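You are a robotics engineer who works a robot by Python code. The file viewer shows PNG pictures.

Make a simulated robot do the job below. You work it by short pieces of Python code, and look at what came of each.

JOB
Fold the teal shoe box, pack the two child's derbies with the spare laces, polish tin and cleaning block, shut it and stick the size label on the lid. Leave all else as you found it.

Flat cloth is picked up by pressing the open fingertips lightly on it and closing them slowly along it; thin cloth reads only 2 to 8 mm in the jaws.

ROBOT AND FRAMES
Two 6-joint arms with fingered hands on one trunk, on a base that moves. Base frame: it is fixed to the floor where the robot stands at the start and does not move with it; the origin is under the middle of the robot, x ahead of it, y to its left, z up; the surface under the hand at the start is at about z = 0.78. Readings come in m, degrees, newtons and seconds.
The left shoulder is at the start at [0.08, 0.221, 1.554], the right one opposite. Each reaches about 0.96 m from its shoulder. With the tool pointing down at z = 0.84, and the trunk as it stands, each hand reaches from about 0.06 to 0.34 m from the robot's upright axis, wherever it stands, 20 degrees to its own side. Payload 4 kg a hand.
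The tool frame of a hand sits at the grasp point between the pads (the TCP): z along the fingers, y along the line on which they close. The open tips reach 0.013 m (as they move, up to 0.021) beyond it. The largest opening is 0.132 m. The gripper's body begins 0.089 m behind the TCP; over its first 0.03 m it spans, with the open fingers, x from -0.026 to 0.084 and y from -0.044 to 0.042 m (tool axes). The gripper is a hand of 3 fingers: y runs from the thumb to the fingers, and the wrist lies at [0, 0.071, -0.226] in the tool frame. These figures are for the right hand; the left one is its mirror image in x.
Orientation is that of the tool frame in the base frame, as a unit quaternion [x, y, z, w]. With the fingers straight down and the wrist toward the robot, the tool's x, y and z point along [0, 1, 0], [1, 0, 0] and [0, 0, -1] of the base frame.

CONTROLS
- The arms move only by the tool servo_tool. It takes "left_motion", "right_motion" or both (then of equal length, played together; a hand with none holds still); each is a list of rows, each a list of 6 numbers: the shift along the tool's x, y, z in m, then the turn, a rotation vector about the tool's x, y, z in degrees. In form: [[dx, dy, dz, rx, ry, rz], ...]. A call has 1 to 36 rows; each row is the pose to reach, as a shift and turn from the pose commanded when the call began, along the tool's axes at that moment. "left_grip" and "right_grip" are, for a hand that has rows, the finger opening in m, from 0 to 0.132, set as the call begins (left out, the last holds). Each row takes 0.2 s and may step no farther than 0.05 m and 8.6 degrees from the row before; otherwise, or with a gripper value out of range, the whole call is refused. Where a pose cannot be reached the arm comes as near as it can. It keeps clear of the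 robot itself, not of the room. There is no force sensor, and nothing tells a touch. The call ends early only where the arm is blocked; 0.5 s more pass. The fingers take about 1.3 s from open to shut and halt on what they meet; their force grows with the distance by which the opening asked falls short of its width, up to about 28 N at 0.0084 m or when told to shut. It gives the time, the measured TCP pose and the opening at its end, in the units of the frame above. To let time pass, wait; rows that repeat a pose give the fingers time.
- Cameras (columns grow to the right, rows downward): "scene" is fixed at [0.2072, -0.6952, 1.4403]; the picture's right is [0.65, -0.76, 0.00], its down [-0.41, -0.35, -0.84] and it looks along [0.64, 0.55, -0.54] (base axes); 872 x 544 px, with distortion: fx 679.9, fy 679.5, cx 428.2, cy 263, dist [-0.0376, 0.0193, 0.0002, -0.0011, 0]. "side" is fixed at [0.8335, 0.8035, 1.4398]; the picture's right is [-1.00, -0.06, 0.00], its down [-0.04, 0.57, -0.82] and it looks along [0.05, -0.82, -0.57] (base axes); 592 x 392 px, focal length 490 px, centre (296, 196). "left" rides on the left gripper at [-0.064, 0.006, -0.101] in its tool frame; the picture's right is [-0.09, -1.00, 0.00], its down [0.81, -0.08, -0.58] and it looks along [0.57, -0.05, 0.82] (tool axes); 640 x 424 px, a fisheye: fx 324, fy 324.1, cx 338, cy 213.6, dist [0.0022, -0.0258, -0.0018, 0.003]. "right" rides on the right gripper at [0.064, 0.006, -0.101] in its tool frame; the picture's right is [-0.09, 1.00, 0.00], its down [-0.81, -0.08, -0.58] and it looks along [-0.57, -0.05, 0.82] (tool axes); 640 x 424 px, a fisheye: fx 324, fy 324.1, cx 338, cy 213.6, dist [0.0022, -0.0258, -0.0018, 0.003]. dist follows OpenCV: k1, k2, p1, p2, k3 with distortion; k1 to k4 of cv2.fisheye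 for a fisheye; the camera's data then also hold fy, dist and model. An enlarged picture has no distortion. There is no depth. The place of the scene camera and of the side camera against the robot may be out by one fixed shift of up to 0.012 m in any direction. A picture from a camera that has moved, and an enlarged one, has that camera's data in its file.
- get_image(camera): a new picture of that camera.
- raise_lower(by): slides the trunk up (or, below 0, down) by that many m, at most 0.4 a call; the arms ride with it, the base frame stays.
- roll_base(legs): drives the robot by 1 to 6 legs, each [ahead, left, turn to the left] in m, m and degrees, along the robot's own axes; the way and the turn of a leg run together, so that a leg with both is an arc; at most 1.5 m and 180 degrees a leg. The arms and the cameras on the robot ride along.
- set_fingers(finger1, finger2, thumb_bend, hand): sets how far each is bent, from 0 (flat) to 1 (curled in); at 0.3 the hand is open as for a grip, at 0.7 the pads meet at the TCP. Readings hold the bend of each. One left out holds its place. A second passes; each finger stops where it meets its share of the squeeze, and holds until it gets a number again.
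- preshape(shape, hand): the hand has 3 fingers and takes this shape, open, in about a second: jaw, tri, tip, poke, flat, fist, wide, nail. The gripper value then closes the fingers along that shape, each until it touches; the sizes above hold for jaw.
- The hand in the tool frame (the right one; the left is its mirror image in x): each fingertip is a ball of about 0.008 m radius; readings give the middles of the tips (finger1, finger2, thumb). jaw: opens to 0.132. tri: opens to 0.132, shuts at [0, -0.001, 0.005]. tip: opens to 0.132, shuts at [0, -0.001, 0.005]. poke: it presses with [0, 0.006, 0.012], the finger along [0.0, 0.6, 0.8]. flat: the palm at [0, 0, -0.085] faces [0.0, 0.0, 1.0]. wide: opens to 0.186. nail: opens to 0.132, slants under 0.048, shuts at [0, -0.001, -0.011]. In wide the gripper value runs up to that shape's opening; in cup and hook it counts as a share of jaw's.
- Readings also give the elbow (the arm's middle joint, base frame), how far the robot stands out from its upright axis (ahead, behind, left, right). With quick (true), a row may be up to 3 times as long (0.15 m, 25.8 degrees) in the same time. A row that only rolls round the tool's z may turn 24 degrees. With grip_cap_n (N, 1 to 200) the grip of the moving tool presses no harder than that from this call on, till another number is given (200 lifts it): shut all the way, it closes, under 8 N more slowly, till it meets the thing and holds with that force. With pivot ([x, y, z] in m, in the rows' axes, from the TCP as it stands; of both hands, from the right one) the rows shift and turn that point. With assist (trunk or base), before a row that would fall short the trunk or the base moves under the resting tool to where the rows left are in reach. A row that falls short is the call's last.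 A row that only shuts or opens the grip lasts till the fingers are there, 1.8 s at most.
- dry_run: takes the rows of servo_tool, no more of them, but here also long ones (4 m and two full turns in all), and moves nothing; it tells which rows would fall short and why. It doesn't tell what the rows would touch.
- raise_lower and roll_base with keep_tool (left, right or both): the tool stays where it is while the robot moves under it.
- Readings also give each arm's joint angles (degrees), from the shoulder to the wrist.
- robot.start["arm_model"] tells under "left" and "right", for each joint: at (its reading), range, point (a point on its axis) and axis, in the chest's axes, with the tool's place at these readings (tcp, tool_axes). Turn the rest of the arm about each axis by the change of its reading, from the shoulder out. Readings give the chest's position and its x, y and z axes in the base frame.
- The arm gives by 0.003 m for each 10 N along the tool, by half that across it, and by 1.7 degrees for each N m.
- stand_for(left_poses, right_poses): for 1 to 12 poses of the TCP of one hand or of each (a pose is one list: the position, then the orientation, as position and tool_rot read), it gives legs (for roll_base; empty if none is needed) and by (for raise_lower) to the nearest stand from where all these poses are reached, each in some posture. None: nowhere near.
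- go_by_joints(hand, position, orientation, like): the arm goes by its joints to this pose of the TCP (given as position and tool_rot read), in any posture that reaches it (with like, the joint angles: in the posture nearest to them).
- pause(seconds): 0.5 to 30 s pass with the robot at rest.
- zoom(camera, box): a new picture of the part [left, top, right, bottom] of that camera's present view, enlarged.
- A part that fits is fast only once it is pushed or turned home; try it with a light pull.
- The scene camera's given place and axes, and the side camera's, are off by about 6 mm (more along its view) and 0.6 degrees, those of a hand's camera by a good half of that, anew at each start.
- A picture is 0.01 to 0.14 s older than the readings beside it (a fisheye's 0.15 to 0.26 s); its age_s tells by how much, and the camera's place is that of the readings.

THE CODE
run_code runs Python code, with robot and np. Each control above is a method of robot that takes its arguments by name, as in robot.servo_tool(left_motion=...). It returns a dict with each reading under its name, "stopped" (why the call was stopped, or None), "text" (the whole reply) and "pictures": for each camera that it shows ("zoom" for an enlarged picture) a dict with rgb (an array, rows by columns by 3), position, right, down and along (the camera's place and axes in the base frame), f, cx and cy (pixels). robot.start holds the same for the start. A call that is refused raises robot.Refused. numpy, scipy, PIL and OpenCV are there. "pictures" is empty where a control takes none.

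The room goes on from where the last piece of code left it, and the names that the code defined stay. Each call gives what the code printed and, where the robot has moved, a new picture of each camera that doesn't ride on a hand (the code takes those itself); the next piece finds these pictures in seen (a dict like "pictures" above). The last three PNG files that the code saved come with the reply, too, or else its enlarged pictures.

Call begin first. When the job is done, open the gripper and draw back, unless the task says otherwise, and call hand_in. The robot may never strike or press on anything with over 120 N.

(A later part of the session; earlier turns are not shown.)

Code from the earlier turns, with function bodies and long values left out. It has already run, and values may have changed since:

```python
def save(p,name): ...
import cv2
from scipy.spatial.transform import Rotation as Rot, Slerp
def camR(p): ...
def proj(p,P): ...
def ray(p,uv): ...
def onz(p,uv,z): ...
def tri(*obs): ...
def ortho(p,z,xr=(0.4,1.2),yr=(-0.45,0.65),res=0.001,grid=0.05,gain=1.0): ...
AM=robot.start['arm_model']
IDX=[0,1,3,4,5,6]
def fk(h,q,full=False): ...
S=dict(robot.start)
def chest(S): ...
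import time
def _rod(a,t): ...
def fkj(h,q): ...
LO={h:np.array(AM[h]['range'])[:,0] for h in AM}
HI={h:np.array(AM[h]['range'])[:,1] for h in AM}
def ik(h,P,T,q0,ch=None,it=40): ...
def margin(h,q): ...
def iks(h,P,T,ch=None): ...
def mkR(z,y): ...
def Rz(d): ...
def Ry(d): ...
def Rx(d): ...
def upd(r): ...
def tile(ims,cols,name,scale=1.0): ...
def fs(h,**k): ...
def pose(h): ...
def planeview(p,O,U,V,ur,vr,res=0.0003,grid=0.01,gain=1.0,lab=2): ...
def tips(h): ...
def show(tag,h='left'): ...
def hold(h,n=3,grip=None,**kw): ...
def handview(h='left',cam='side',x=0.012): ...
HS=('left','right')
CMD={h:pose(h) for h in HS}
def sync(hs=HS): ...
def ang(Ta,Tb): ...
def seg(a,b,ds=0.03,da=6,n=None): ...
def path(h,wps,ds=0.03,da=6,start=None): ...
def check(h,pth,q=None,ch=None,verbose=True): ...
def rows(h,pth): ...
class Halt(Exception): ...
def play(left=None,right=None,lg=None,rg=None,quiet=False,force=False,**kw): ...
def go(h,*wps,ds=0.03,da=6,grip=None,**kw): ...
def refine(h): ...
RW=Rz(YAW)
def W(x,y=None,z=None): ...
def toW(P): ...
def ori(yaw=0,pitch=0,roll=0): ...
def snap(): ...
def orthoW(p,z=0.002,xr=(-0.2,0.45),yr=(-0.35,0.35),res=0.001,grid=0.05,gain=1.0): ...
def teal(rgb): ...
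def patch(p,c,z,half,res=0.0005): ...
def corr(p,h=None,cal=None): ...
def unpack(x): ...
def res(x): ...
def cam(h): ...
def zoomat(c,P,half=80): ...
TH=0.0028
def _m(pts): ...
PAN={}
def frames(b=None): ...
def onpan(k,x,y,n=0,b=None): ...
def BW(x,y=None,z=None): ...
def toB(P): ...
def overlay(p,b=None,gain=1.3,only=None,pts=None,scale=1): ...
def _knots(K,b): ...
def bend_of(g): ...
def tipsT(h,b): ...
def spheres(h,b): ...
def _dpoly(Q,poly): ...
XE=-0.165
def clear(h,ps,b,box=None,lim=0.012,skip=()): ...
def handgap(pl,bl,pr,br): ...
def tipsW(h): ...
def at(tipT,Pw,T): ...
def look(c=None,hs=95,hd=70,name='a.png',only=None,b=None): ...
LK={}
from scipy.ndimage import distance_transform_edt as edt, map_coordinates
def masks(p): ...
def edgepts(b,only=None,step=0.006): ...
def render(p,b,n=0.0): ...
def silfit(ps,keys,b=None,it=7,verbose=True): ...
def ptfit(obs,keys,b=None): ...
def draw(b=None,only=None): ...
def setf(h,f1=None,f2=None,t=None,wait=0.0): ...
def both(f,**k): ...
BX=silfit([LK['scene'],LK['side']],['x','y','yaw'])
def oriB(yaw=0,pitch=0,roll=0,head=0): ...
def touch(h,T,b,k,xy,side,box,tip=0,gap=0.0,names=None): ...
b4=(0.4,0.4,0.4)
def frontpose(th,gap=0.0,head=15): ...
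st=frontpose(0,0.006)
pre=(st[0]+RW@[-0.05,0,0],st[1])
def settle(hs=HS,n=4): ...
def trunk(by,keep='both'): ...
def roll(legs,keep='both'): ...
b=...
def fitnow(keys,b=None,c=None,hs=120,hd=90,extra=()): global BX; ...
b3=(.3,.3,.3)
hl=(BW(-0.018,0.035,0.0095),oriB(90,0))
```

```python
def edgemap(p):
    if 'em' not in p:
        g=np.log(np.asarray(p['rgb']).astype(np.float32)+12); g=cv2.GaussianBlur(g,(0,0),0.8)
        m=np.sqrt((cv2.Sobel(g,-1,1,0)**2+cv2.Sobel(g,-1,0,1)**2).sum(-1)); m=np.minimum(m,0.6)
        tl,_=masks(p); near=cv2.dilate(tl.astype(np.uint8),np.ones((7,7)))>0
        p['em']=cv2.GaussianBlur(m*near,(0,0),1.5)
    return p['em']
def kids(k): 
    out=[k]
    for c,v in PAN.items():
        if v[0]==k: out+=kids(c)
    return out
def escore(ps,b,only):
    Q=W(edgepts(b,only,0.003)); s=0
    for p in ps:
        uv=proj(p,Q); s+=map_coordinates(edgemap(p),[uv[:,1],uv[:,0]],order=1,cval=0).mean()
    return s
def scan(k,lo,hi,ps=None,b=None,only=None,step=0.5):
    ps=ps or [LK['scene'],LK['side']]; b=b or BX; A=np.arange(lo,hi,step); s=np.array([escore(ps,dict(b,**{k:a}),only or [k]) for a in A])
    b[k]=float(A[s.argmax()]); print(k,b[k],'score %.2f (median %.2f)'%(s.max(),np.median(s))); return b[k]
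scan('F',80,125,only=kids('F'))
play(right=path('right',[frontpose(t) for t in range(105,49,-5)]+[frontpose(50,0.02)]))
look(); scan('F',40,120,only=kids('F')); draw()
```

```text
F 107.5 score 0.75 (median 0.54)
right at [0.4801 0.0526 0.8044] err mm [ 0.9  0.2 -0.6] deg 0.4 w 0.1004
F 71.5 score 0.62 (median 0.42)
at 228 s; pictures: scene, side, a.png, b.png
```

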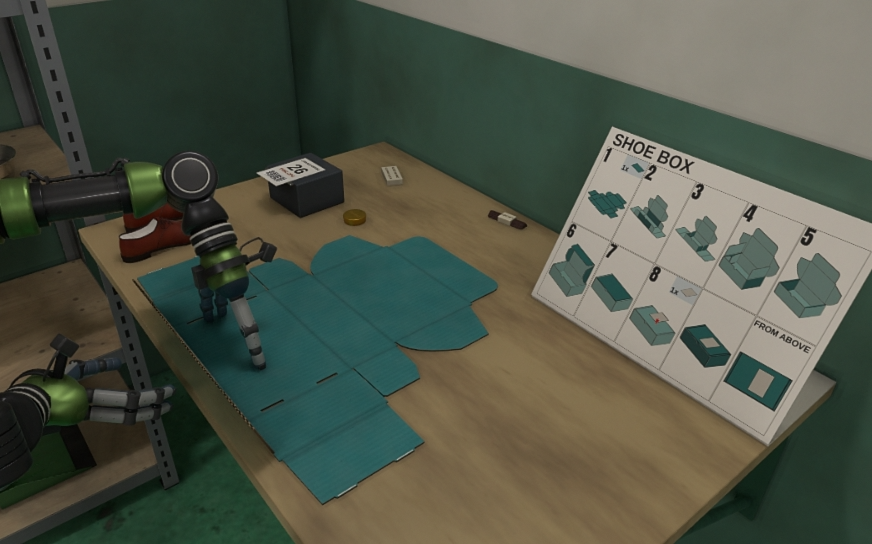

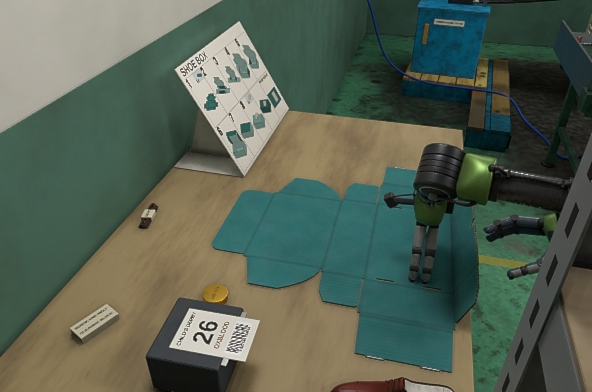

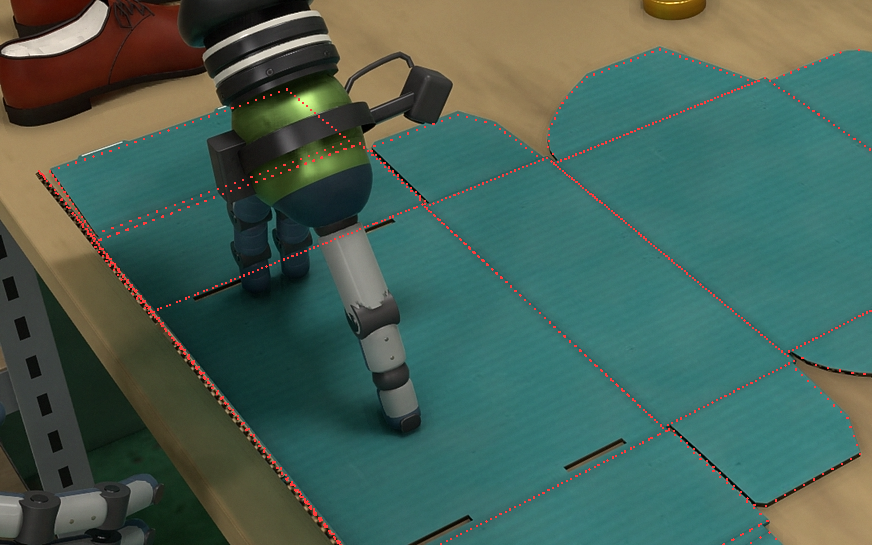

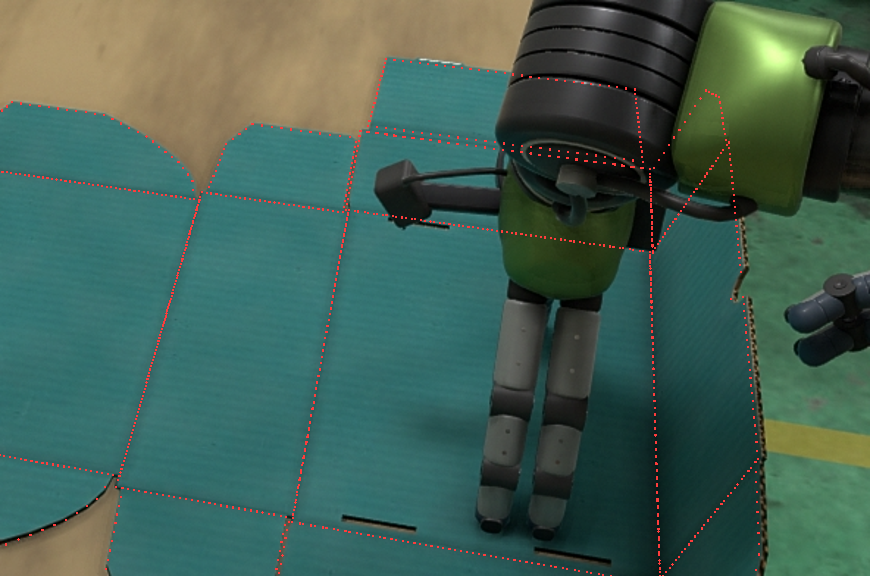

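```python
upd(robot.pause(seconds=15)); look(); scan('F',40,120,only=kids('F'))
def frontpose(th,gap=0.0,head=15,y=-0.085):
    T=oriB(-90,min(65,176-th),0,head); r=np.interp(th,[0,40,90],[0.070,0.068,0.066])
    return touch('right',T,b4,'F',(-0.082-r,y),-1,dict(BX,F=th),0,gap)
hl=(BW(0.004,0.04,0.0105),oriB(90,0))
print(clear('left',hl,b3,dict(BX,F=130),0.02),handgap(hl,b3,frontpose(130),b4),clear('right',frontpose(130),b4,dict(BX,F=130)))
go('left',(CMD['left'][0]+[0,0,0.03],None),(hl[0]+[0,0,0.03],hl[1]),ds=0.015); go('left',hl,ds=0.008)
go('right',frontpose(66,0.015),ds=0.02)
play(right=path('right',[frontpose(t) for t in range(70,131,4)]+[frontpose(130)]))
look(); BX=silfit([LK['scene'],LK['side']],['x','y','yaw'],dict(BX,F=127)); scan('F',100,140,only=kids('F')); overlay(LK['scene'],gain=1.6).save('c.png')
play(right=path('right',[frontpose(t) for t in range(125,69,-5)]+[frontpose(70,0.03)]))
look(); BX['F']=87; BX=silfit([LK['scene'],LK['side']],['x','y','yaw']); scan('F',60,120,only=kids('F')); draw()
```

```text
F 71.5 score 0.64 (median 0.42)
{'table': (-3, 'f1.3tip'), 'base': (-6, 'f1.3tip'), 'F': (11, 'f2.1'), 'oL': (6, 'f1.3tip')} (64, 'th.2', 'f1.3tip') {'F': (0, 'f1.3tip')}
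left at [0.6551 0.0458 0.8212] err mm [-2.3 -1.5  0.7] deg 0.2 w 0.1312
left at [0.6574 0.0455 0.7958] err mm [ 0.  -1.8  5.3] deg 0.2 w 0.1311
right at [0.4861 0.0052 0.8226] err mm [-1.  -0.  -1.1] deg 0.5 w 0.1004
right at [ 0.568  -0.0108  0.8345] err mm [-0.3 -0.9  1.4] deg 0.9 w 0.0998
fit {'x': -0.052, 'y': -0.0021, 'yaw': 2.0187} cost 476
F 127.5 score 0.59 (median 0.42)
right at [0.4802 0.0025 0.8198] err mm [ 1.  -1.8 -2. ] deg 0.4 w 0.1005
fit {'x': -0.0525, 'y': -0.0021, 'yaw': 2.2687} cost 2045
F 85.5 score 0.69 (median 0.46)
at 255 s; pictures: scene, side, c.png, a.png, b.png
```

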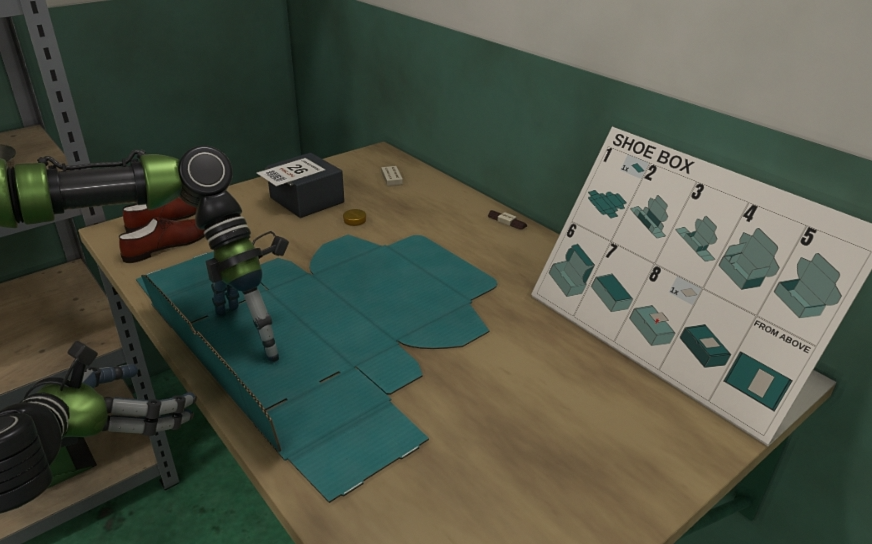

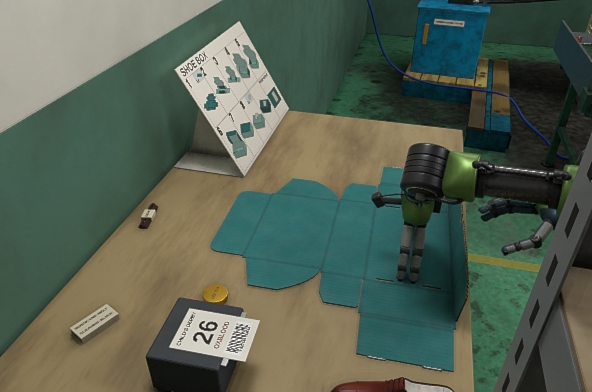

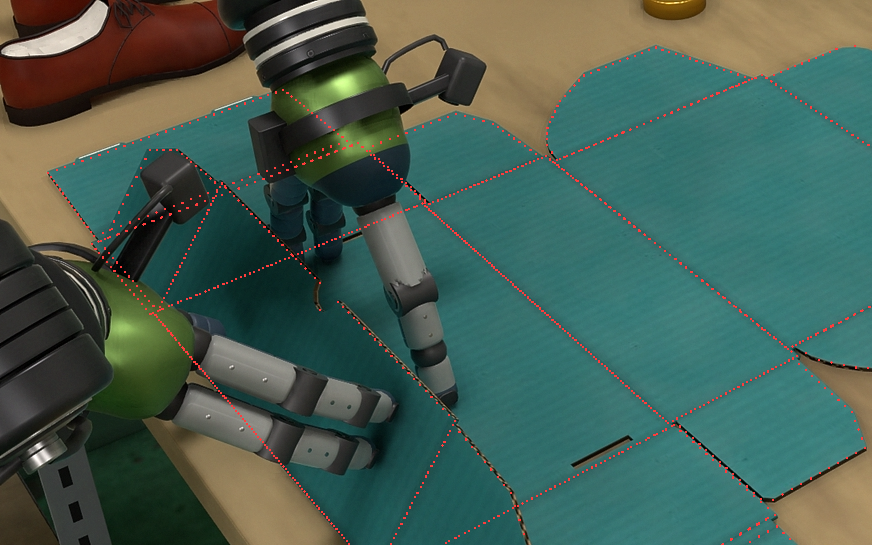

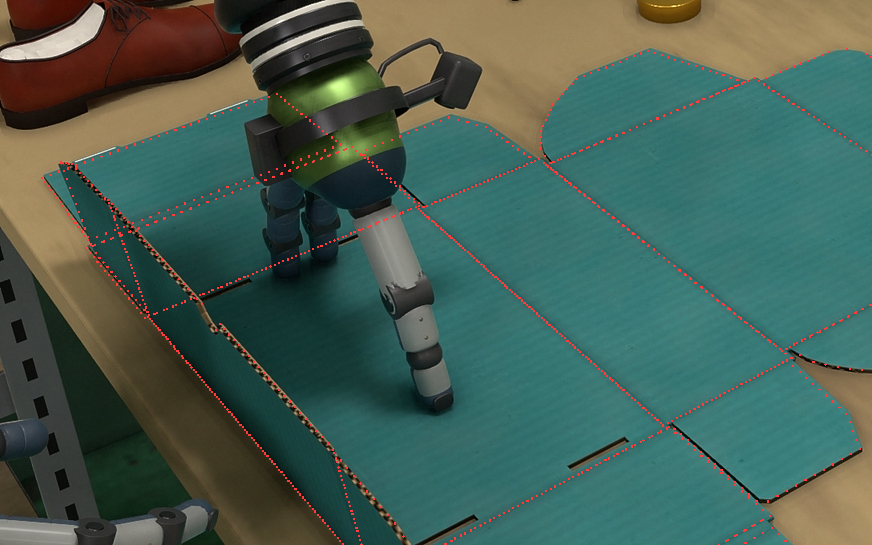

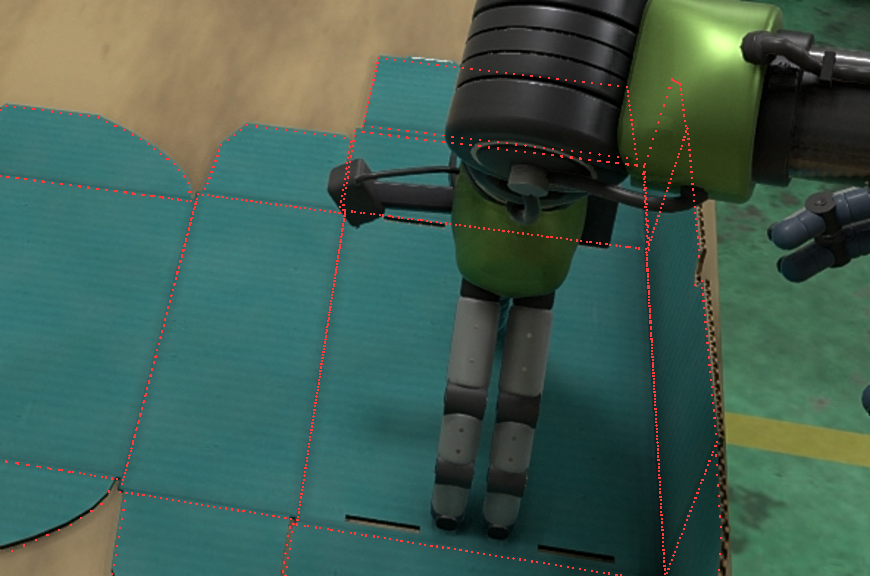

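```python
BX['F']=84.5
def bestq(h,P,T,ch=None,maxjump=None):
    o=[q for q in iks(h,P,T,ch) if q[5]<0]
    return (o[0].round().astype(int).tolist(),round(margin(h,o[0]))) if o else None
print(S['left_joint angles'],S['right_joint angles'])
for y in(-0.03,0.03):
  for yaw,pit in((180,0),(180,-5),(0,10),(0,20)):
    print(y,yaw,pit,bestq('left',BW(-0.088,y,0.06),oriB(yaw,pit)),bestq('left',BW(-0.088,y,0.18),oriB(yaw,pit+14)))
# right thumb as a single straight finger
def thumbR(d,rollang):
    "orientation that lays the straight thumb along box direction d; rollang turns the hand about the thumb"
    tT=np.array([0,-77,75.]); tT/=np.linalg.norm(tT); xT=np.array([1.,0,0]); A=np.array([tT,xT,np.cross(tT,xT)]).T
    d=np.array(d,float); d/=np.linalg.norm(d); u=np.array([0,0,1.])-d*d[2]; u/=np.linalg.norm(u); u=_rod(d,np.radians(rollang))@u
    return RW@Rz(BX['yaw'])@np.array([d,u,np.cross(d,u)]).T@A.T
for ro in range(-180,180,30):
    T=thumbR([0,np.cos(.45),-np.sin(.45)],ro); ps=at(tipsT('right',(0,0,0))[2],BW(0.18,-0.125,0.011),T)
    print(ro,'z',toB(ps[0]+T[:,2])-toB(ps[0]),bestq('right',*ps),clear('right',ps,(.75,.75,0),dict(BX,B=25),0.005))
```

```text
[-11.1, 38.2, 0.0, 45.9, 39.9, -77.3, 95.5] [-11.8, -18.2, 0.0, 101.0, 70.7, -47.7, 24.5]
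-0.03 180 0 ([-31, 20, 0, 83, -22, -69, -145], 27) ([-35, 18, 0, 103, -30, -75, -148], 24)
-0.03 180 -5 ([-30, 23, 0, 79, -18, -72, -147], 25) ([-33, 20, 0, 101, -26, -79, -150], 22)
-0.03 0 10 None None
-0.03 0 20 None None
0.03 180 0 ([-25, 15, 0, 89, -18, -69, -152], 20) ([-28, 13, 0, 110, -25, -74, -154], 18)
0.03 180 -5 ([-24, 18, 0, 86, -15, -73, -154], 18) ([-27, 16, 0, 107, -22, -79, -156], 16)
0.03 0 10 None None
0.03 0 20 None None
-180 z [-0.7163  0.6283 -0.3035] None {'table': (-8, 'cam')}
-150 z [-0.6204  0.7841  0.019 ] None {'table': (2, 'th.3tip')}
-120 z [-0.3582  0.8981  0.2551] None {'table': (2, 'th.3tip')}
-90 z [0.     0.9399 0.3415] None {'table': (2, 'th.3tip')}
-60 z [0.3582 0.8981 0.2551] None {'table': (2, 'th.3tip')}
-30 z [0.6204 0.7841 0.019 ] None {'table': (2, 'th.3tip'), 'dR': (-6, 'f2.2')}
0 z [ 0.7163  0.6283 -0.3035] None {'table': (2, 'th.3tip')}
30 z [ 0.6204  0.4725 -0.626 ] None {'table': (-9, 'f2.2')}
60 z [ 0.3582  0.3584 -0.8621] None {'table': (-10, 'f2.1'), 'dR': (5, 'th.2')}
90 z [ 0.      0.3167 -0.9485] None {'table': (-10, 'f1.1'), 'dR': (4, 'th.2')}
120 z [-0.3582  0.3584 -0.8621] None {'table': (-10, 'f1.1'), 'dR': (5, 'th.2')}
150 z [-0.6204  0.4725 -0.626 ] None {'table': (-9, 'f1.2'), 'eBR': (-8, 'f2.3tip'), 'dR': (5, 'th.2')}
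at 255 s; pictures: none, as the robot has not moved
```

```python
def chW(x,y,z,head=0): return (W(x,y,z),RW@Rz(head))
def armsph(h,q,ch=None):
    c,C=ch if ch is not None else chest(S); _,_,_,ps=fkj(h,q); ps=c+ps@C.T
    el=ps[2]; a=ps[3]; wr=ps[4]
    pts=[(*(a+(wr-a)*t),0.048) for t in np.linspace(0,0.8,6)]+[(*el,0.065),(*a,0.06)]+[(*(ps[1]+(el-ps[1])*t),0.065) for t in(0.3,0.6)]
    return np.array(pts)
OBST=[('card',(0.368,-0.60,0.0),(0.52,-0.15,0.27)),('disp',(0.19,0.315,0),(0.33,0.44,0.105)),('label',(0.16,0.33,0.09),(0.30,0.42,0.11)),('shoes',(-0.14,0.335,0),(0.09,0.53,0.075)),('tin',(0.255,0.215,0),(0.305,0.27,0.02)),('shelf',(-1.0,0.57,-0.8),(-0.1,1.0,1.2))]
def dists(C,r,box,Fr=None):
    out={'table':np.hypot(np.maximum(XE-C[:,0],0),np.maximum(C[:,2],0))-r}
    for n,lo,hi in OBST: out[n]=np.linalg.norm(np.maximum(np.maximum(np.array(lo)-C,C-np.array(hi)),0),axis=1)-r
    for k,(R,t) in (Fr or frames(box)).items(): out[k]=_dpoly((C-t)@R,PAN[k][3])-r
    return out
def clear(h,ps,b,box=None,lim=0.012,skip=(),q=None,ch=None):
    sp,nm=spheres(h,b); C=toW(ps[0]+sp[:,:3]@ps[1].T); r=sp[:,3]
    if q is not None:
        a=armsph(h,q,ch); C=np.vstack([C,toW(a[:,:3])]); r=np.r_[r,a[:,3]]; nm=nm+['arm']*len(a)
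    return {k:(round(float(d.min())*1000),nm[int(d.argmin())]) for k,d in dists(C,r,box).items() if d.min()<lim and k not in skip}
def dirv(head,dep): return [np.cos(np.radians(head))*np.cos(np.radians(dep)),np.sin(np.radians(head))*np.cos(np.radians(dep)),-np.sin(np.radians(dep))]
bT=(.72,.72,0.0)
def backpose(th,head,dep,ro,gap=0.0,xy=(0.178,-0.118),b=bT,box=None):
    T=thumbR(dirv(head,dep),ro); R,t=frames(dict(box or BX,B=th))['lid']; c=R@np.array([xy[0],xy[1],0])+t-R[:,2]*(TH/2+0.0086+gap)
    return at(tipsT('right',b)[2],W(c),T)
for ch in [(-0.5,0,0.585,0),(-0.5,-0.15,0.585,0),(-0.5,-0.2,0.585,15),(-0.48,-0.2,0.48,20)]:
  print(ch)
  for th,head,dep in((25,90,25),(60,100,30),(90,115,35),(128,100,60)):
    row=[]
    for ro in(-120,-90,-60,-30,0,60,90,120):
        ps=backpose(th,head,dep,ro); q,e=ik('right',*ps,[0,20,0,70,70,-80,np.clip(-ro,-150,150)],chW(*ch),60)
        if e>1e-3:
            o=[z for z in [ik('right',*ps,[0,20,0,70,70,-80,s],chW(*ch),60) for s in(-130,0,130)] if z[1]<1e-3]
            if not o: row.append('%d:-'%ro); continue
            q=o[0][0]
        c=clear('right',ps,bT,dict(BX,B=th),0.0,q=q,ch=chW(*ch)); row.append('%d:%s%s'%(ro,q[[0,3,4,5,6]].round().astype(int).tolist(),{k:v for k,v in c.items() if v[0]<-2}))
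    print('  ',th,' '.join(row))
```

```text
(-0.5, 0, 0.585, 0)
   25 -120:- -90:- -60:- -30:[15, 26, 65, -91, -60]{'dR': (-10, 'th.2')} 0:[15, 38, 63, -91, -24]{'dR': (-10, 'th.2')} 60:[13, 41, 58, -93, 40]{'table': (-9, 'f2.2'), 'dR': (-10, 'th.2')} 90:[13, 35, 56, -93, 68]{'table': (-9, 'f1.2'), 'dR': (-10, 'th.2')} 120:[13, 17, 55, -91, 90]{'table': (-9, 'f1.2'), 'dR': (-10, 'th.2')}
   60 -120:[13, 27, 56, -105, -149]{'dR': (-10, 'th.1')} -90:[14, 35, 58, -106, -116]{'dR': (-10, 'th.1')} -60:[14, 44, 60, -105, -82]{'dR': (-11, 'th.1')} -30:[14, 52, 59, -105, -49]{'dR': (-11, 'th.1')} 0:[14, 57, 58, -105, -16]{'dR': (-12, 'th.1')} 60:[12, 59, 53, -106, 45]{'dR': (-12, 'th.1')} 90:[11, 56, 51, -108, 74]{'dR': (-12, 'th.1')} 120:[11, 49, 51, -108, 102]{'dR': (-12, 'th.1')}
   90 -120:- -90:- -60:- -30:- 0:- 60:- 90:- 120:-
   128 -120:- -90:- -60:[7, 101, 38, -115, -64]{} -30:[7, 104, 36, -114, -33]{} 0:[5, 107, 33, -113, -2]{} 60:- 90:- 120:-
(-0.5, -0.15, 0.585, 0)
   25 -120:- -90:- -60:[0, 27, 72, -81, -85]{'dR': (-10, 'th.2')} -30:[0, 40, 70, -80, -49]{'dR': (-10, 'th.2')} 0:[-1, 46, 67, -79, -14]{'dR': (-10, 'th.2')} 60:[-2, 48, 61, -81, 50]{'table': (-9, 'f2.2'), 'dR': (-10, 'th.2')} 90:[-2, 43, 60, -83, 78]{'table': (-9, 'f1.2'), 'dR': (-10, 'th.2')} 120:[-2, 33, 61, -84, 104]{'table': (-9, 'f1.2'), 'dR': (-10, 'th.2')}
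   60 -120:[-2, 38, 62, -96, -137]{'dR': (-10, 'th.1')} -90:[-1, 44, 64, -95, -105]{'dR': (-10, 'th.1')} -60:[-1, 51, 64, -94, -72]{'dR': (-11, 'th.1')} -30:[-1, 58, 63, -92, -39]{'dR': (-11, 'th.1')} 0:[-2, 62, 60, -92, -7]{'dR': (-12, 'th.1')} 60:[-4, 63, 55, -95, 56]{'dR': (-12, 'th.1')} 90:[-4, 59, 54, -96, 85]{'dR': (-12, 'th.1')} 120:[-4, 53, 54, -98, 112]{'dR': (-12, 'th.1')}
   90 -120:[-5, 46, 55, -108, -138]{'dR': (-6, 'f2.2')} -90:[-4, 50, 57, -107, -106]{'dR': (-8, 'f1.3tip')} -60:[-4, 56, 58, -106, -74]{} -30:[-4, 62, 57, -105, -42]{} 0:[-5, 67, 55, -105, -10]{} 60:[-6, 68, 50, -107, 52]{} 90:[-7, 64, 49, -109, 81]{} 120:[-7, 59, 48, -110, 109]{}
   128 -120:[-13, 94, 37, -108, -108]{} -90:[-12, 97, 37, -106, -79]{} -60:[-13, 100, 36, -104, -48]{} -30:[-14, 103, 33, -102, -17]{} 0:[-15, 104, 30, -103, 14]{} 60:[-18, 102, 26, -107, 76]{} 90:[-18, 100, 26, -109, 106]{} 120:[-18, 97, 27, -111, 135]{}
(-0.5, -0.2, 0.585, 15)
   25 -120:[12, 43, 70, -86, -138]{'dR': (-10, 'th.2')} -90:[13, 47, 72, -84, -107]{'dR': (-10, 'th.2')} -60:[12, 54, 71, -82, -74]{'dR': (-10, 'th.2')} -30:[12, 60, 69, -80, -41]{'dR': (-10, 'th.2')} 0:[11, 64, 66, -79, -7]{'dR': (-10, 'th.2')} 60:[10, 65, 60, -82, 57]{'table': (-9, 'f2.2'), 'dR': (-10, 'th.2')} 90:[10, 62, 60, -84, 86]{'table': (-9, 'f1.2'), 'dR': (-10, 'th.2')} 120:[10, 57, 60, -86, 114]{'table': (-9, 'f1.2'), 'dR': (-10, 'th.2')}
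   60 -120:[11, 60, 64, -98, -128]{'dR': (-10, 'th.1')} -90:[11, 63, 65, -96, -97]{'dR': (-10, 'th.1')} -60:[11, 68, 65, -94, -66]{'dR': (-11, 'th.1')} -30:[11, 73, 63, -92, -33]{'dR': (-11, 'th.1')} 0:[10, 76, 60, -92, -1]{'dR': (-12, 'th.1')} 60:[8, 77, 55, -95, 62]{'dR': (-12, 'th.1')} 90:[8, 74, 54, -97, 91]{'dR': (-12, 'th.1')} 120:[8, 70, 55, -99, 119]{'dR': (-12, 'th.1')}
   90 -120:[7, 65, 58, -110, -129]{'dR': (-6, 'f2.2')} -90:[8, 68, 60, -108, -99]{'dR': (-8, 'f1.3tip')} -60:[8, 72, 60, -107, -67]{} -30:[8, 77, 58, -105, -36]{} 0:[7, 80, 56, -105, -4]{} 60:[5, 81, 51, -108, 58]{} 90:[5, 79, 50, -110, 87]{} 120:[4, 74, 50, -111, 116]{}
   128 -120:[-2, 103, 37, -107, -103]{} -90:[-2, 106, 37, -104, -74]{} -60:[-3, 109, 35, -102, -43]{} -30:[-4, 111, 32, -101, -12]{} 0:[-6, 112, 29, -101, 19]{} 60:[-9, 110, 25, -106, 81]{} 90:[-9, 108, 25, -109, 111]{} 120:[-8, 105, 27, -111, 141]{}
(-0.48, -0.2, 0.48, 20)
   25 -120:[19, 79, 70, -95, -115]{'dR': (-10, 'th.2')} -90:[19, 82, 71, -93, -85]{'dR': (-10, 'th.2')} -60:[19, 86, 70, -90, -54]{'dR': (-10, 'th.2')} -30:[18, 89, 67, -89, -22]{'dR': (-10, 'th.2')} 0:[17, 92, 64, -89, 11]{'dR': (-10, 'th.2')} 60:[16, 92, 60, -93, 74]{'table': (-9, 'f2.2'), 'dR': (-10, 'th.2')} 90:[16, 90, 60, -96, 103]{'table': (-9, 'f1.2'), 'dR': (-10, 'th.2')} 120:[16, 86, 61, -98, 132]{'table': (-9, 'f1.2'), 'dR': (-10, 'th.2')}
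   60 -120:[17, 88, 68, -107, -109]{'dR': (-10, 'th.1')} -90:[17, 90, 69, -105, -79]{'dR': (-10, 'th.1')} -60:[17, 94, 68, -103, -48]{'dR': (-11, 'th.1')} -30:[17, 97, 65, -102, -16]{'dR': (-11, 'th.1')} 0:[16, 100, 62, -102, 15]{'dR': (-12, 'th.1')} 60:[14, 100, 58, -106, 77]{'dR': (-12, 'th.1')} 90:[14, 97, 58, -109, 107]{'dR': (-12, 'th.1')} 120:[14, 94, 60, -110, 136]{'dR': (-12, 'th.1')}
   90 -120:- -90:- -60:- -30:- 0:- 60:- 90:- 120:-
   128 -120:- -90:- -60:- -30:- 0:- 60:- 90:- 120:-
at 255 s; pictures: none, as the robot has not moved
```

```python
b0=(0,0,0)
def bp(th,gap=0.0,box=None):
    TH_=[0,27,45,60,90,110,130]
    return backpose(th,np.interp(th,TH_,[104,104,104,104,105,102,95]),np.interp(th,TH_,[9,9,9,15,33,42,50]),np.interp(th,TH_,[-60,-60,-60,-50,-30,-30,-30]),gap,(0.168,-0.112),b0,box)
def ikseq(h,pth,ch,seeds):
    for s in seeds:
        q,e=ik(h,*pth[0],s,ch,80)
        if e>1e-3 or q[5]>0: continue
        qs=[]
        for P,T in pth:
            q,e=ik(h,P,T,q,ch)
            if e>1e-3: break
            qs.append(q)
        if len(qs)==len(pth): return qs
SD=[[0,20,0,70,70,-80,-60],[0,20,0,70,40,-80,90],[0,20,0,70,-20,-70,-140],[0,20,0,70,0,-80,0],[0,20,0,70,-50,-70,-70]]
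ths=list(range(27,131,8))
hold1=(BW(0.03,-0.01,0.0095),oriB(90,10))
pin=(BW(-0.088,-0.03,0.06),oriB(180,0))
for ch in [(x,y,z,hd) for x in(-0.54,-0.48) for y in(-0.15,-0.25) for z in(0.42,0.5) for hd in(0,15)]:
    C=chW(*ch); qs=ikseq('right',[bp(t) for t in ths],C,SD[:1])
    ql=ikseq('left',[hold1],C,SD[1:2]); qp=ikseq('left',[pin,(pin[0]+[0,0,.12],oriB(180,10))],C,SD[2:3])
    print(ch,qs and round(min(margin('right',q) for q in qs)),qs and round(min(q[3] for q in qs)),ql and ql[0].round(),qp and qp[1].round())
for t in ths: print(t,clear('right',bp(t),b0,dict(BX,B=t),0.006),clear('left',hold1,b3,dict(BX,B=t),0.01,('table','base')))
```

```text
(-0.54, -0.15, 0.42, 0) None None [  -2.   10.    0.  116.   42. -108.  110.] None
(-0.54, -0.15, 0.42, 15) None None [ -18.   18.    0.  105.   41. -105.  109.] [ -39.   19.    0.  142.  -21. -113. -171.]
(-0.54, -0.15, 0.5, 0) None None [ -2.   5.   0. 108.  40. -98. 102.] None
(-0.54, -0.15, 0.5, 15) None None [-18.  14.   0.  97.  39. -95. 101.] [ -39.    6.    0.  139.  -20.  -98. -165.]
(-0.54, -0.25, 0.42, 0) None None None None
(-0.54, -0.25, 0.42, 15) 7 40 [  -6.   19.    0.  103.   45. -111.  100.] None
(-0.54, -0.25, 0.5, 0) None None [  12.    7.    0.  106.   43. -106.   91.] None
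(-0.54, -0.25, 0.5, 15) None None [  -6.   15.    0.   95.   42. -102.   92.] None
(-0.48, -0.15, 0.42, 0) 1 45 [  -2.    2.    0.  127.   42. -109.  112.] None
(-0.48, -0.15, 0.42, 15) None None [ -18.   10.    0.  116.   41. -107.  111.] None
(-0.48, -0.15, 0.5, 0) None None [ -2.  -4.   0. 118.  40. -99. 103.] None
(-0.48, -0.15, 0.5, 15) 5 43 [-18.   5.   0. 108.  39. -97. 103.] None
(-0.48, -0.25, 0.42, 0) 9 41 None None
(-0.48, -0.25, 0.42, 15) 6 63 [  -4.   11.    0.  115.   46. -115.  102.] None
(-0.48, -0.25, 0.5, 0) None None [  14.   -2.    0.  116.   44. -108.   91.] None
(-0.48, -0.25, 0.5, 15) 15 41 [  -4.    6.    0.  107.   43. -105.   93.] None
27 {'table': (-13, 'wrist'), 'B': (1, 'th.3tip'), 'lid': (0, 'th.3'), 'eBR': (3, 'th.3'), 'dR': (-2, 'th.2')} {}
35 {'table': (-2, 'wrist'), 'B': (1, 'th.3tip'), 'lid': (0, 'th.3'), 'eBR': (4, 'th.3'), 'dR': (-1, 'th.2')} {}
43 {'B': (1, 'th.3tip'), 'lid': (0, 'th.3tip'), 'eBR': (4, 'th.3'), 'dR': (0, 'th.2')} {}
51 {'B': (1, 'th.3tip'), 'lid': (0, 'th.3tip'), 'eBR': (4, 'th.3'), 'dR': (0, 'th.3')} {}
59 {'B': (1, 'th.3tip'), 'lid': (0, 'th.3tip'), 'eBR': (5, 'th.3'), 'dR': (0, 'th.3')} {}
67 {'B': (1, 'th.3tip'), 'lid': (0, 'th.3tip'), 'eBR': (5, 'th.3'), 'dR': (0, 'th.3')} {}
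75 {'B': (1, 'th.3tip'), 'lid': (0, 'th.3tip'), 'eBR': (6, 'th.3'), 'dR': (0, 'th.3')} {}
83 {'B': (1, 'th.3tip'), 'lid': (0, 'th.3tip'), 'dR': (1, 'th.3')} {'lid': (-2, 'cam')}
91 {'B': (1, 'th.3tip'), 'lid': (0, 'th.3tip'), 'dR': (-5, 'cam')} {'lid': (-20, 'cam')}
99 {'B': (1, 'th.3tip'), 'lid': (0, 'th.3tip'), 'dR': (1, 'th.3tip')} {'lid': (-9, 'wrist'), 'tuck': (-9, 'wrist')}
107 {'B': (1, 'th.3tip'), 'lid': (0, 'th.3tip'), 'dR': (1, 'th.3tip')} {'lid': (-43, 'wrist'), 'tuck': (-44, 'wrist'), 'dL': (-2, 'wrist')}
115 {'B': (1, 'th.3tip'), 'lid': (0, 'th.3tip'), 'dR': (1, 'th.3tip')} {'B': (6, 'f1.1'), 'lid': (-48, 'wrist'), 'tuck': (-49, 'wrist'), 'dL': (-3, 'wrist')}
123 {'B': (1, 'th.3tip'), 'lid': (0, 'th.3tip'), 'dR': (1, 'th.3tip')} {'B': (-5, 'f1.1'), 'lid': (-30, 'body'), 'tuck': (-14, 'wrist')}
at 255 s; pictures: none, as the robot has not moved
```

```python
_m_=AM['left']; _sh=np.array(_m_['point'][1]); _el=np.array(_m_['point'][3]); _wr=np.array(_m_['point'][5])
L1=np.hypot(*(_el-_sh)[[0,2]]); L2=np.hypot(*(_wr-_el)[[0,2]])
A1=np.arctan2((_el-_sh)[2],(_el-_sh)[0]); A2=np.arctan2((_wr-_el)[2],(_wr-_el)[0]); A5=np.arctan2(0.0356,0.9994)
T0L=np.array(_m_['tool_axes']).T; WT=T0L.T@(_wr-np.array(_m_['tcp']))
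A7=np.arctan2(-0.9817,-0.1903)
def _ry(a):  # raises x toward z
    c,s=np.cos(a),np.sin(a); o=np.zeros_like(a); return np.stack([np.stack([c,o,-s],-1),np.stack([o,o+1,o],-1),np.stack([s,o,c],-1)],-2)
def _rz(a):
    c,s=np.cos(a),np.sin(a); o=np.zeros_like(a); return np.stack([np.stack([c,-s,o],-1),np.stack([s,c,o],-1),np.stack([o,o,o+1],-1)],-2)
TFL=_ry(np.array(A7)).T@T0L
def aik(h,P,T,ch,flip=False):
    c,C=ch; P=(P-c)@C; T=C.T@T
    if h=='right': P=P*[1,-1,1]; T=T*np.array([1,-1,1])[:,None]*np.array([-1,1,1])[None,:]
    w=P+T@WT; d=w-_sh; q1=np.arctan2(d[:,1],d[:,0]); r=np.hypot(d[:,0],d[:,1]); D=np.hypot(r,d[:,2])
    ce=(D*D-L1*L1-L2*L2)/(2*L1*L2); e=np.arccos(np.clip(ce,-1,1)); a1=np.arctan2(d[:,2],r)-np.arctan2(L2*np.sin(e),L1+L2*np.cos(e)); a2=a1+e
    Ra=_rz(q1)@_ry(a2-A2+A5); M=np.swapaxes(Ra,1,2)@T@TFL.T
    b=np.arccos(np.clip(M[:,0,0],-1,1)); a=np.arctan2(M[:,1,0],-M[:,2,0]); g=np.arctan2(M[:,0,1],M[:,0,2])
    q6=-b; q5=-a; q7=-g
    if flip: q6=-q6; q5=(q5+2*np.pi)%(2*np.pi)-np.pi; q7=(q7+2*np.pi)%(2*np.pi)-np.pi
    q=np.degrees(np.stack([q1,a1-A1,0*q1,e-(A2-A1),q5,q6,q7],-1)); q[:,1]+=_m_['at'][1]; q[:,3]+=_m_['at'][3]
    mg=np.minimum(q-LO['left'],HI['left']-q); mg[:,3]=np.minimum(q[:,3]-22,147-q[:,3]); mg=mg[:,IDX].min(1)
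    mg=np.where(D>L1+L2,-10-(D-L1-L2)*500,mg)
    el=_sh+np.stack([np.cos(q1)*np.cos(a1),np.sin(q1)*np.cos(a1),np.sin(a1)],-1)*L1; st=w-Ra[:,:,0]*0.30
    pts=np.stack([el,st,st*.75+w*.25,st*.5+w*.5,st*.25+w*.75,el*.5+_sh*.5],1)
    if h=='right': pts=pts*[1,-1,1]
    return q,mg,c+pts@C.T
RARM=np.array([.065,.06,.05,.048,.052,.065])
for h in HS:
    P,T=pose(h); print(aik(h,P[None],T[None],chest(S))[0].round(1),S[h+'_joint angles'])
ORI=Rot.random(60000,random_state=1).as_matrix()
def allsph(h,ps,b,ch):
    sp,nm=spheres(h,b); q,mg,a=aik(h,ps[0][None],ps[1][None],ch)
    return np.vstack([np.c_[ps[0]+sp[:,:3]@ps[1].T,sp[:,3]],np.c_[a[0],RARM]])
def stepcost(h,b,tipT,st,Ts,ch,want=0.008,flip=False,detail=False):
    "st: dict(p=world point of the tip, box=state, on=panels the named tips may touch, other=spheres, soft=panels that may be grazed)"
    b=st.get('b',b); tipT=st.get('tipT',tipT)
    P=st['p']-Ts@tipT; q,mg,arm=aik(h,P,Ts,ch,flip)
    cost=np.maximum(0,15-mg)**2/100+np.maximum(0,3-mg)*3+np.maximum(0,22-np.abs(q[:,5]))**2/60
    if 'fn' in st: cost=cost+st['fn'](Ts)
    ok=np.where(cost<(1e9 if len(Ts)<3000 else 4))[0]
    if len(ok)>4000: ok=ok[np.argsort(cost[ok]+np.random.rand(len(ok))*0.5)[:4000]]
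    out=np.full(len(Ts),1e4)
    if not len(ok): return out,q
    sp,nm=spheres(h,b); keep=[i for i,n in enumerate(nm) if not n.endswith('.1') or i%2==0]; sp=sp[keep]; nm=[nm[i] for i in keep]+['arm']*6
    C=np.concatenate([P[ok,None]+np.einsum('nij,sj->nsi',Ts[ok],sp[:,:3]),arm[ok]],1); r=np.r_[sp[:,3],RARM]; n,m=C.shape[:2]
    Cw=toW(C.reshape(-1,3)); rr=np.tile(r,n); dt=np.linalg.norm(sp[:,:3]-tipT,axis=1); dt=np.r_[dt,np.ones(6)]
    wantv=np.where(r>0.015,want*2,want); c2=np.zeros(n); info={}
    D={'table':np.hypot(np.maximum(XE-Cw[:,0],0),np.maximum(Cw[:,2],0))-rr}
    for nn,lo,hi in OBST: D[nn]=np.linalg.norm(np.maximum(np.maximum(np.array(lo)-Cw,Cw-np.array(hi)),0),axis=1)-rr
    for k,(R,t) in frames(st['box']).items():
        if k in st.get('skip',()): continue
        Q=(Cw-t)@R; pl=PAN[k][3]; d=np.full(len(Q),1.0)
        nr=np.where((np.abs(Q[:,2])<rr+0.025)&(Q[:,0]>pl[:,0].min()-rr-0.025)&(Q[:,0]<pl[:,0].max()+rr+0.025)&(Q[:,1]>pl[:,1].min()-rr-0.025)&(Q[:,1]<pl[:,1].max()+rr+0.025))[0]
        if len(nr): d[nr]=_dpoly(Q[nr],pl)-rr[nr]
        D[k]=d
    if st.get('other') is not None:
        o=st['other']; o=o[(o[:,3]>0.015)|(np.arange(len(o))%2==0)]; d=np.full(len(Cw),1.0)
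        for oc in np.c_[toW(o[:,:3]),o[:,3]]: d=np.minimum(d,np.linalg.norm(Cw-oc[:3],axis=1)-rr-oc[3])
        D['other']=d-0.012
    for k,d in D.items():
        d=d.reshape(n,m); wv=wantv
        if k in st.get('on',()): wv=np.minimum(wantv,dt*0.15-st.get('press',0.0)-0.0005)
        if k in st.get('rest',()): wv=np.where(np.array([x.endswith('.3') or x.endswith('tip') for x in nm]),-0.012,wantv)
        v=np.maximum(0,wv-d).max(1)/0.005; c2+=v*v*(0.15 if k in st.get('soft',()) else 1)
        if detail and d[0].min()<0.008: info[k]=(round(d[0].min()*1000),nm[d[0].argmin()])
    out[ok]=cost[ok]+c2
    return (out,q,mg,info) if detail else (out,q)
def plan(h,b,tip,steps,ch=None,K=4,wrot=1.0,flip=False,iters=14,init=None,verbose=True,want=0.008):
    ch=ch or chest(S); tipT=tipsT(h,b)[tip] if np.isscalar(tip) else np.array(tip); n=len(steps); K=min(K,n); ki=np.round(np.linspace(0,n-1,K)).astype(int)
    if init is None:
        cand=[]
        for i in ki:
            c,q=stepcost(h,b,tipT,steps[i],ORI,ch,want,flip); j=np.argsort(c)[:900]; cand.append((j,c[j],q[j]))
        acc=cand[0][1]; back=[]
        for a,bb in zip(cand[:-1],cand[1:]):
            tr=np.einsum('aij,bij->ab',ORI[a[0]],ORI[bb[0]]); an=np.arccos(np.clip((tr-1)/2,-1,1))
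            tc=acc[:,None]+wrot*an**2*K+(np.abs(a[2][:,None]-bb[2][None]).max(-1)>75)*30
            back.append(tc.argmin(0)); acc=tc.min(0)+bb[1]
        j=[acc.argmin()]
        for bk in back[::-1]: j.append(bk[j[-1]])
        keys_=np.array([ORI[c[0][i]] for c,i in zip(cand,j[::-1])])
    else: keys_=np.array(init if len(init)==K else [init[0]]*K)
    def expand(Ks):
        out=[]
        for i in range(n):
            if K==1: out.append(Ks[:,0]); continue
            a=min(np.searchsorted(ki,i,'right')-1,K-2); t=(i-ki[a])/(ki[a+1]-ki[a])
            rv=Rot.from_matrix(np.swapaxes(Ks[:,a],1,2)@Ks[:,a+1]).as_rotvec(); out.append(Ks[:,a]@Rot.from_rotvec(rv*t).as_matrix())
        return out
    sg=0.12; N=100
    for it in range(iters):
        dv=np.random.randn(N,K,3)*sg*(np.random.rand(N,K,1)<0.6)+np.random.randn(N,1,3)*sg*0.4; dv[0]=0
        Ks=Rot.from_rotvec(dv.reshape(-1,3)).as_matrix().reshape(N,K,3,3)@keys_[None]; Ts=expand(Ks)
        c=sum(stepcost(h,b,tipT,s,T,ch,want,flip)[0] for s,T in zip(steps,Ts))*K/n
        for a in range(K-1): c=c+wrot*K*np.linalg.norm(Rot.from_matrix(np.swapaxes(Ks[:,a],1,2)@Ks[:,a+1]).as_rotvec(),axis=1)**2
        keys_=Ks[c.argmin()]; best=c.min(); sg*=0.85
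    Ts=[T[0] for T in expand(keys_[None])]; out=[(s['p']-T@s.get('tipT',tipT),T) for s,T in zip(steps,Ts)]
    if verbose:
        print('plan cost %.2f'%best)
        for i in (range(n) if verbose>1 else ki):
            c,q,mg,info=stepcost(h,b,tipT,steps[i],Ts[i][None],ch,want,flip,True); Tb=(RW@Rz(BX['yaw'])).T@Ts[i]
            print(' ',steps[i].get('tag',i),'z',Tb[:,2].round(2),'y',Tb[:,1].round(2),q[0,IDX].round().astype(int),'mg %.0f'%mg[0],info)
    return out,best,keys_
def pstep(k,xy,side,box,r=0.0086,gap=0.0,**kw):
    R,t=frames(box)[k]; return dict(p=W(R@np.array([xy[0],xy[1],0])+t+R[:,2]*side*(TH/2+r+gap)),box=box,**kw)
t0=time.time()
stB=[pstep('B',(0.160,-0.112),-1,dict(BX,B=t),on=('B','lid','eBR','dR'),soft=('eBR','dR'),tag=t) for t in range(28,131,6)]
for ch in[(-0.5,-0.15,0.53,0),(-0.5,-0.25,0.53,10),(-0.55,-0.3,0.5,20)]:
    print(ch); o=plan('right',b0,2,stB,chW(*ch)); print(time.time()-t0)
```

```text
[[-11.1  39.   -0.   43.9  40.  -76.5  94.9]] [-11.1, 38.2, 0.0, 45.9, 39.9, -77.3, 95.5]
[[-11.6 -17.5  -0.  100.3  70.7 -47.9  24.6]] [-11.8, -18.2, 0.0, 101.0, 70.7, -47.7, 24.5]
(-0.5, -0.15, 0.53, 0)
plan cost 0.93
  28 z [0.57 0.82 0.06] y [ 0.73 -0.54  0.41] [  0  34  35  77 -90 -42] mg 13 {'B': (-3, 'th.3'), 'lid': (0, 'th.3'), 'eBR': (-4, 'th.2'), 'dR': (-2, 'th.2')}
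  64 z [0.49 0.86 0.13] y [ 0.8  -0.5   0.32] [  1  33  38  81 -99 -39] mg 16 {'B': (0, 'th.3tip'), 'lid': (1, 'th.3'), 'eBR': (1, 'th.3'), 'dR': (3, 'th.3')}
  94 z [0.52 0.85 0.13] y [ 0.79 -0.53  0.31] [  1  21  60  83 -99 -29] mg 16 {'B': (0, 'th.3tip'), 'lid': (1, 'th.3tip'), 'eBR': (2, 'th.3'), 'dR': (3, 'th.3')}
  130 z [0.51 0.85 0.12] y [ 0.79 -0.52  0.33] [  1  13  71  82 -99 -27] mg 16 {'B': (0, 'th.3tip'), 'lid': (1, 'th.3tip'), 'eBR': (2, 'th.3'), 'dR': (4, 'th.3')}
6.5244927406311035
(-0.5, -0.25, 0.53, 10)
plan cost 0.57
  28 z [0.47 0.87 0.12] y [ 0.76 -0.47  0.45] [  1  34  35  79 -87 -46] mg 13 {'B': (-2, 'th.3'), 'lid': (0, 'th.3'), 'eBR': (-2, 'th.3'), 'dR': (-2, 'th.2')}
  64 z [0.42 0.88 0.22] y [ 0.8  -0.47  0.36] [  1  30  42  85 -94 -43] mg 20 {'B': (0, 'th.3tip'), 'lid': (1, 'th.3tip'), 'eBR': (2, 'th.3'), 'dR': (3, 'th.3')}
  94 z [0.44 0.87 0.23] y [ 0.79 -0.49  0.37] [  1  19  62  86 -93 -35] mg 22 {'B': (0, 'th.3tip'), 'lid': (1, 'th.3tip'), 'eBR': (3, 'th.3'), 'dR': (4, 'th.3')}
  130 z [0.47 0.85 0.22] y [ 0.78 -0.52  0.35] [  0   9  73  86 -90 -32] mg 25 {'B': (0, 'th.3tip'), 'lid': (1, 'th.3tip'), 'eBR': (2, 'th.3'), 'dR': (4, 'th.3tip')}
12.018388271331787
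(-0.55, -0.3, 0.5, 20)
plan cost 0.53
  28 z [0.45 0.87 0.18] y [ 0.73 -0.48  0.49] [  9  36  35  81 -85 -48] mg 13 {'B': (-2, 'th.3'), 'lid': (0, 'th.3'), 'eBR': (-2, 'th.3'), 'dR': (-2, 'th.2')}
  64 z [0.38 0.9  0.22] y [ 0.8  -0.44  0.42] [  9  33  44  83 -93 -41] mg 22 {'B': (0, 'th.3tip'), 'lid': (1, 'th.3tip'), 'eBR': (2, 'th.3'), 'dR': (3, 'th.3')}
  94 z [0.39 0.9  0.19] y [ 0.8  -0.43  0.41] [  8  24  62  83 -93 -30] mg 22 {'B': (0, 'th.3tip'), 'lid': (1, 'th.3tip'), 'eBR': (3, 'th.3'), 'dR': (4, 'th.3')}
  130 z [0.39 0.9  0.19] y [ 0.79 -0.44  0.42] [  7  15  73  83 -91 -29] mg 24 {'B': (0, 'th.3tip'), 'lid': (1, 'th.3tip'), 'eBR': (3, 'th.3'), 'dR': (4, 'th.3tip')}
17.33918309211731
at 255 s; pictures: none, as the robot has not moved
```

```python
CH=chW(-0.5,-0.2,0.53,8)
stB=[pstep('B',(0.160,-0.104),-1,dict(BX,B=t),on=('B','lid','eBR','dR'),soft=('eBR','dR'),tag=t) for t in range(28,131,6)]
pB,_,kB=plan('right',b0,2,stB,CH)
def holdsearch(h,b,xs,ys,states,ch,others=None,top=4,press=0.005,zsurf=TH,pref=lambda x,y,yaw,lean:0,yaws=range(-180,180,15),leans=range(-50,51,10),rest=None):
    tt=tipsT(h,b); res_=[]; Ts=[]; par=[]
    for yaw in yaws:
        for lean in leans: Ts.append(oriB(yaw,0)@Ry(lean)); par.append((yaw,lean))
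    Ts=np.array(Ts); mid=np.array([0,0,tt[:,2].mean()])
    low=np.einsum('nij,sj->nsi',Ts,tt-mid)[:,:,2].min(1)
    for x in xs:
        for y in ys:
            p=np.tile(BW(x,y,zsurf+0.008-press),(len(Ts),1)); p[:,2]-=low*0.6; c=np.zeros(len(Ts))
            for i,bx in enumerate(states):
                ci,q=stepcost(h,b,mid,dict(p=p,box=bx,rest=rest or('table','base','oL','oR','sL','sR','iL','iR'),other=None if others is None else others[i]),Ts,ch); c+=ci/len(states)
            for j in range(len(Ts)): res_.append((c[j]+pref(x,y,*par[j]),x,y,par[j],q[j],(p[j]-Ts[j]@mid,Ts[j])))
    res_.sort(key=lambda r:r[0])
    for r in res_[:top]: print('%.2f'%r[0],r[1],r[2],r[3],r[4][IDX].round(),clear(h,r[5],b,states[-1],0.012,('table','base')))
    return [r[5] for r in res_[:top]]
sel=[0,6,10]
H1=holdsearch('left',b3,[0.0,0.02,0.04],[-0.03,0.0,0.03],[stB[i]['box'] for i in sel],CH,[allsph('right',pB[i],b0,CH) for i in sel],pref=lambda x,y,yaw,lean:-x*10+y*3+(lean/40)**2*0.5)
sel=[10,13,17]
H2=holdsearch('left',b3,[-0.04,-0.02,0.0],[0.0,0.05,0.1,0.15,0.2,0.25],[stB[i]['box'] for i in sel],CH,[allsph('right',pB[i],b0,CH) for i in sel],pref=lambda x,y,yaw,lean:y*5+(lean/40)**2*0.5)
for y in(-0.06,0.0,0.05):
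  for ro in(-30,-15,0,15,30):
    T=oriB(180,0,ro); P=np.array([BW(-0.088,y,0.06),BW(-0.08,y,0.17)]); q,mg,_=aik('left',P,np.array([T,oriB(180,-5,ro)]),CH); print(y,ro,q[:,IDX].round().tolist(),mg.round())
```

```text
plan cost 1.63
  28 z [0.47 0.87 0.15] y [ 0.74 -0.48  0.47] [  4  34  33  78 -90 -50] mg 11 {'B': (-3, 'th.3'), 'lid': (-2, 'th.3'), 'eBR': (-2, 'th.2'), 'dR': (-4, 'th.2')}
  64 z [0.4  0.88 0.25] y [ 0.79 -0.47  0.4 ] [  4  31  40  83 -98 -48] mg 17 {'B': (0, 'th.3tip'), 'lid': (1, 'th.3tip'), 'eBR': (3, 'th.3'), 'dR': (3, 'th.3')}
  94 z [0.4  0.9  0.17] y [ 0.78 -0.43  0.44] [  3  19  65  80 -98 -34] mg 17 {'B': (0, 'th.3tip'), 'lid': (1, 'th.3tip'), 'eBR': (5, 'th.3'), 'dR': (4, 'th.3')}
  130 z [0.4  0.91 0.12] y [ 0.79 -0.41  0.46] [  2  11  77  78 -98 -30] mg 17 {'B': (0, 'th.3tip'), 'lid': (1, 'th.3tip'), 'eBR': (6, 'th.3'), 'dR': (6, 'th.3')}
-0.29 0.02 -0.03 (-120, 0) [ -25.    6.  103.  -40.  -98. -110.] {}
-0.26 0.02 -0.03 (-120, 10) [ -24.   -0.  110.  -37.  -90. -105.] {}
-0.22 0.04 -0.03 (-105, 10) [-25.   5. 103. -41. -99. -92.] {'lid': (12, 'clip')}
-0.21 0.04 -0.03 (90, -30) [ -7.  -8. 113.  40. -78.  81.] {}
1.25 -0.04 0.25 (150, 0) [ 33.   2. 108.  37. -92. 119.] {'oL': (-5, 'th.3tip'), 'sL': (-5, 'th.3tip'), 'iL': (-1, 'th.3tip')}
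1.25 -0.04 0.25 (165, 0) [ 31.  -1. 110.  31. -84. 132.] {'oL': (11, 'th.3tip'), 'sL': (4, 'th.3tip'), 'iL': (-5, 'th.3tip')}
1.25 -0.02 0.25 (150, 0) [ 31.   4. 105.  36. -91. 120.] {'eBL': (8, 'th.2'), 'oL': (-5, 'th.3tip'), 'sL': (-5, 'th.3tip'), 'iL': (-5, 'f1.3tip')}
1.26 -0.04 0.25 (135, 0) [  33.    4.  105.   41. -101.  107.] {'oL': (-5, 'th.3tip'), 'sL': (6, 'th.3tip'), 'iL': (6, 'f1.3tip')}
-0.06 -30 [[-4.0, -19.0, 131.0, 25.0, -70.0, -170.0], [-4.0, -5.0, 140.0, 25.0, -96.0, -160.0]] [2. 7.]
-0.06 -15 [[-17.0, -17.0, 133.0, 4.0, -74.0, -163.0], [-16.0, -2.0, 142.0, 7.0, -103.0, -162.0]] [9. 5.]
-0.06 0 [[-29.0, -14.0, 132.0, -15.0, -81.0, -159.0], [-27.0, 2.0, 140.0, -13.0, -108.0, -166.0]] [13.  6.]
-0.06 15 [[-40.0, -10.0, 127.0, -32.0, -88.0, -159.0], [-37.0, 4.0, 135.0, -31.0, -110.0, -172.0]] [13.  0.]
-0.06 30 [[-48.0, -6.0, 119.0, -46.0, -93.0, -161.0], [-45.0, 6.0, 127.0, -47.0, -111.0, -177.0]] [11. -5.]
0.0 -30 [[9.0, -18.0, 130.0, 33.0, -77.0, 179.0], [8.0, -4.0, 139.0, 33.0, -101.0, -168.0]] [-7.  4.]
0.0 -15 [[-3.0, -18.0, 134.0, 14.0, -76.0, -176.0], [-3.0, -2.0, 142.0, 14.0, -104.0, -170.0]] [-4.  2.]
0.0 0 [[-17.0, -17.0, 134.0, -7.0, -78.0, -170.0], [-15.0, -1.0, 142.0, -6.0, -107.0, -174.0]] [ 2. -2.]
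0.0 15 [[-29.0, -15.0, 131.0, -26.0, -83.0, -167.0], [-27.0, 1.0, 139.0, -25.0, -108.0, -178.0]] [ 5. -6.]
0.0 30 [[-39.0, -12.0, 125.0, -42.0, -88.0, -166.0], [-37.0, 1.0, 133.0, -43.0, -107.0, 178.0]] [ 6. -6.]
0.05 -30 [[20.0, -15.0, 128.0, 39.0, -83.0, 171.0], [18.0, -2.0, 136.0, 39.0, -104.0, -173.0]] [ 1. -1.]
0.05 -15 [[8.0, -17.0, 133.0, 21.0, -79.0, 174.0], [7.0, -1.0, 141.0, 20.0, -106.0, -176.0]] [-2. -4.]
0.05 0 [[-5.0, -18.0, 135.0, 0.0, -77.0, 179.0], [-5.0, -1.0, 143.0, 0.0, -107.0, 180.0]] [-7. -8.]
0.05 15 [[-18.0, -17.0, 133.0, -20.0, -79.0, -176.0], [-17.0, -1.0, 141.0, -20.0, -106.0, 176.0]] [-4. -4.]
0.05 30 [[-30.0, -15.0, 128.0, -38.0, -82.0, -172.0], [-28.0, -2.0, 137.0, -38.0, -104.0, 173.0]] [-0. -1.]
at 255 s; pictures: none, as the robot has not moved
```

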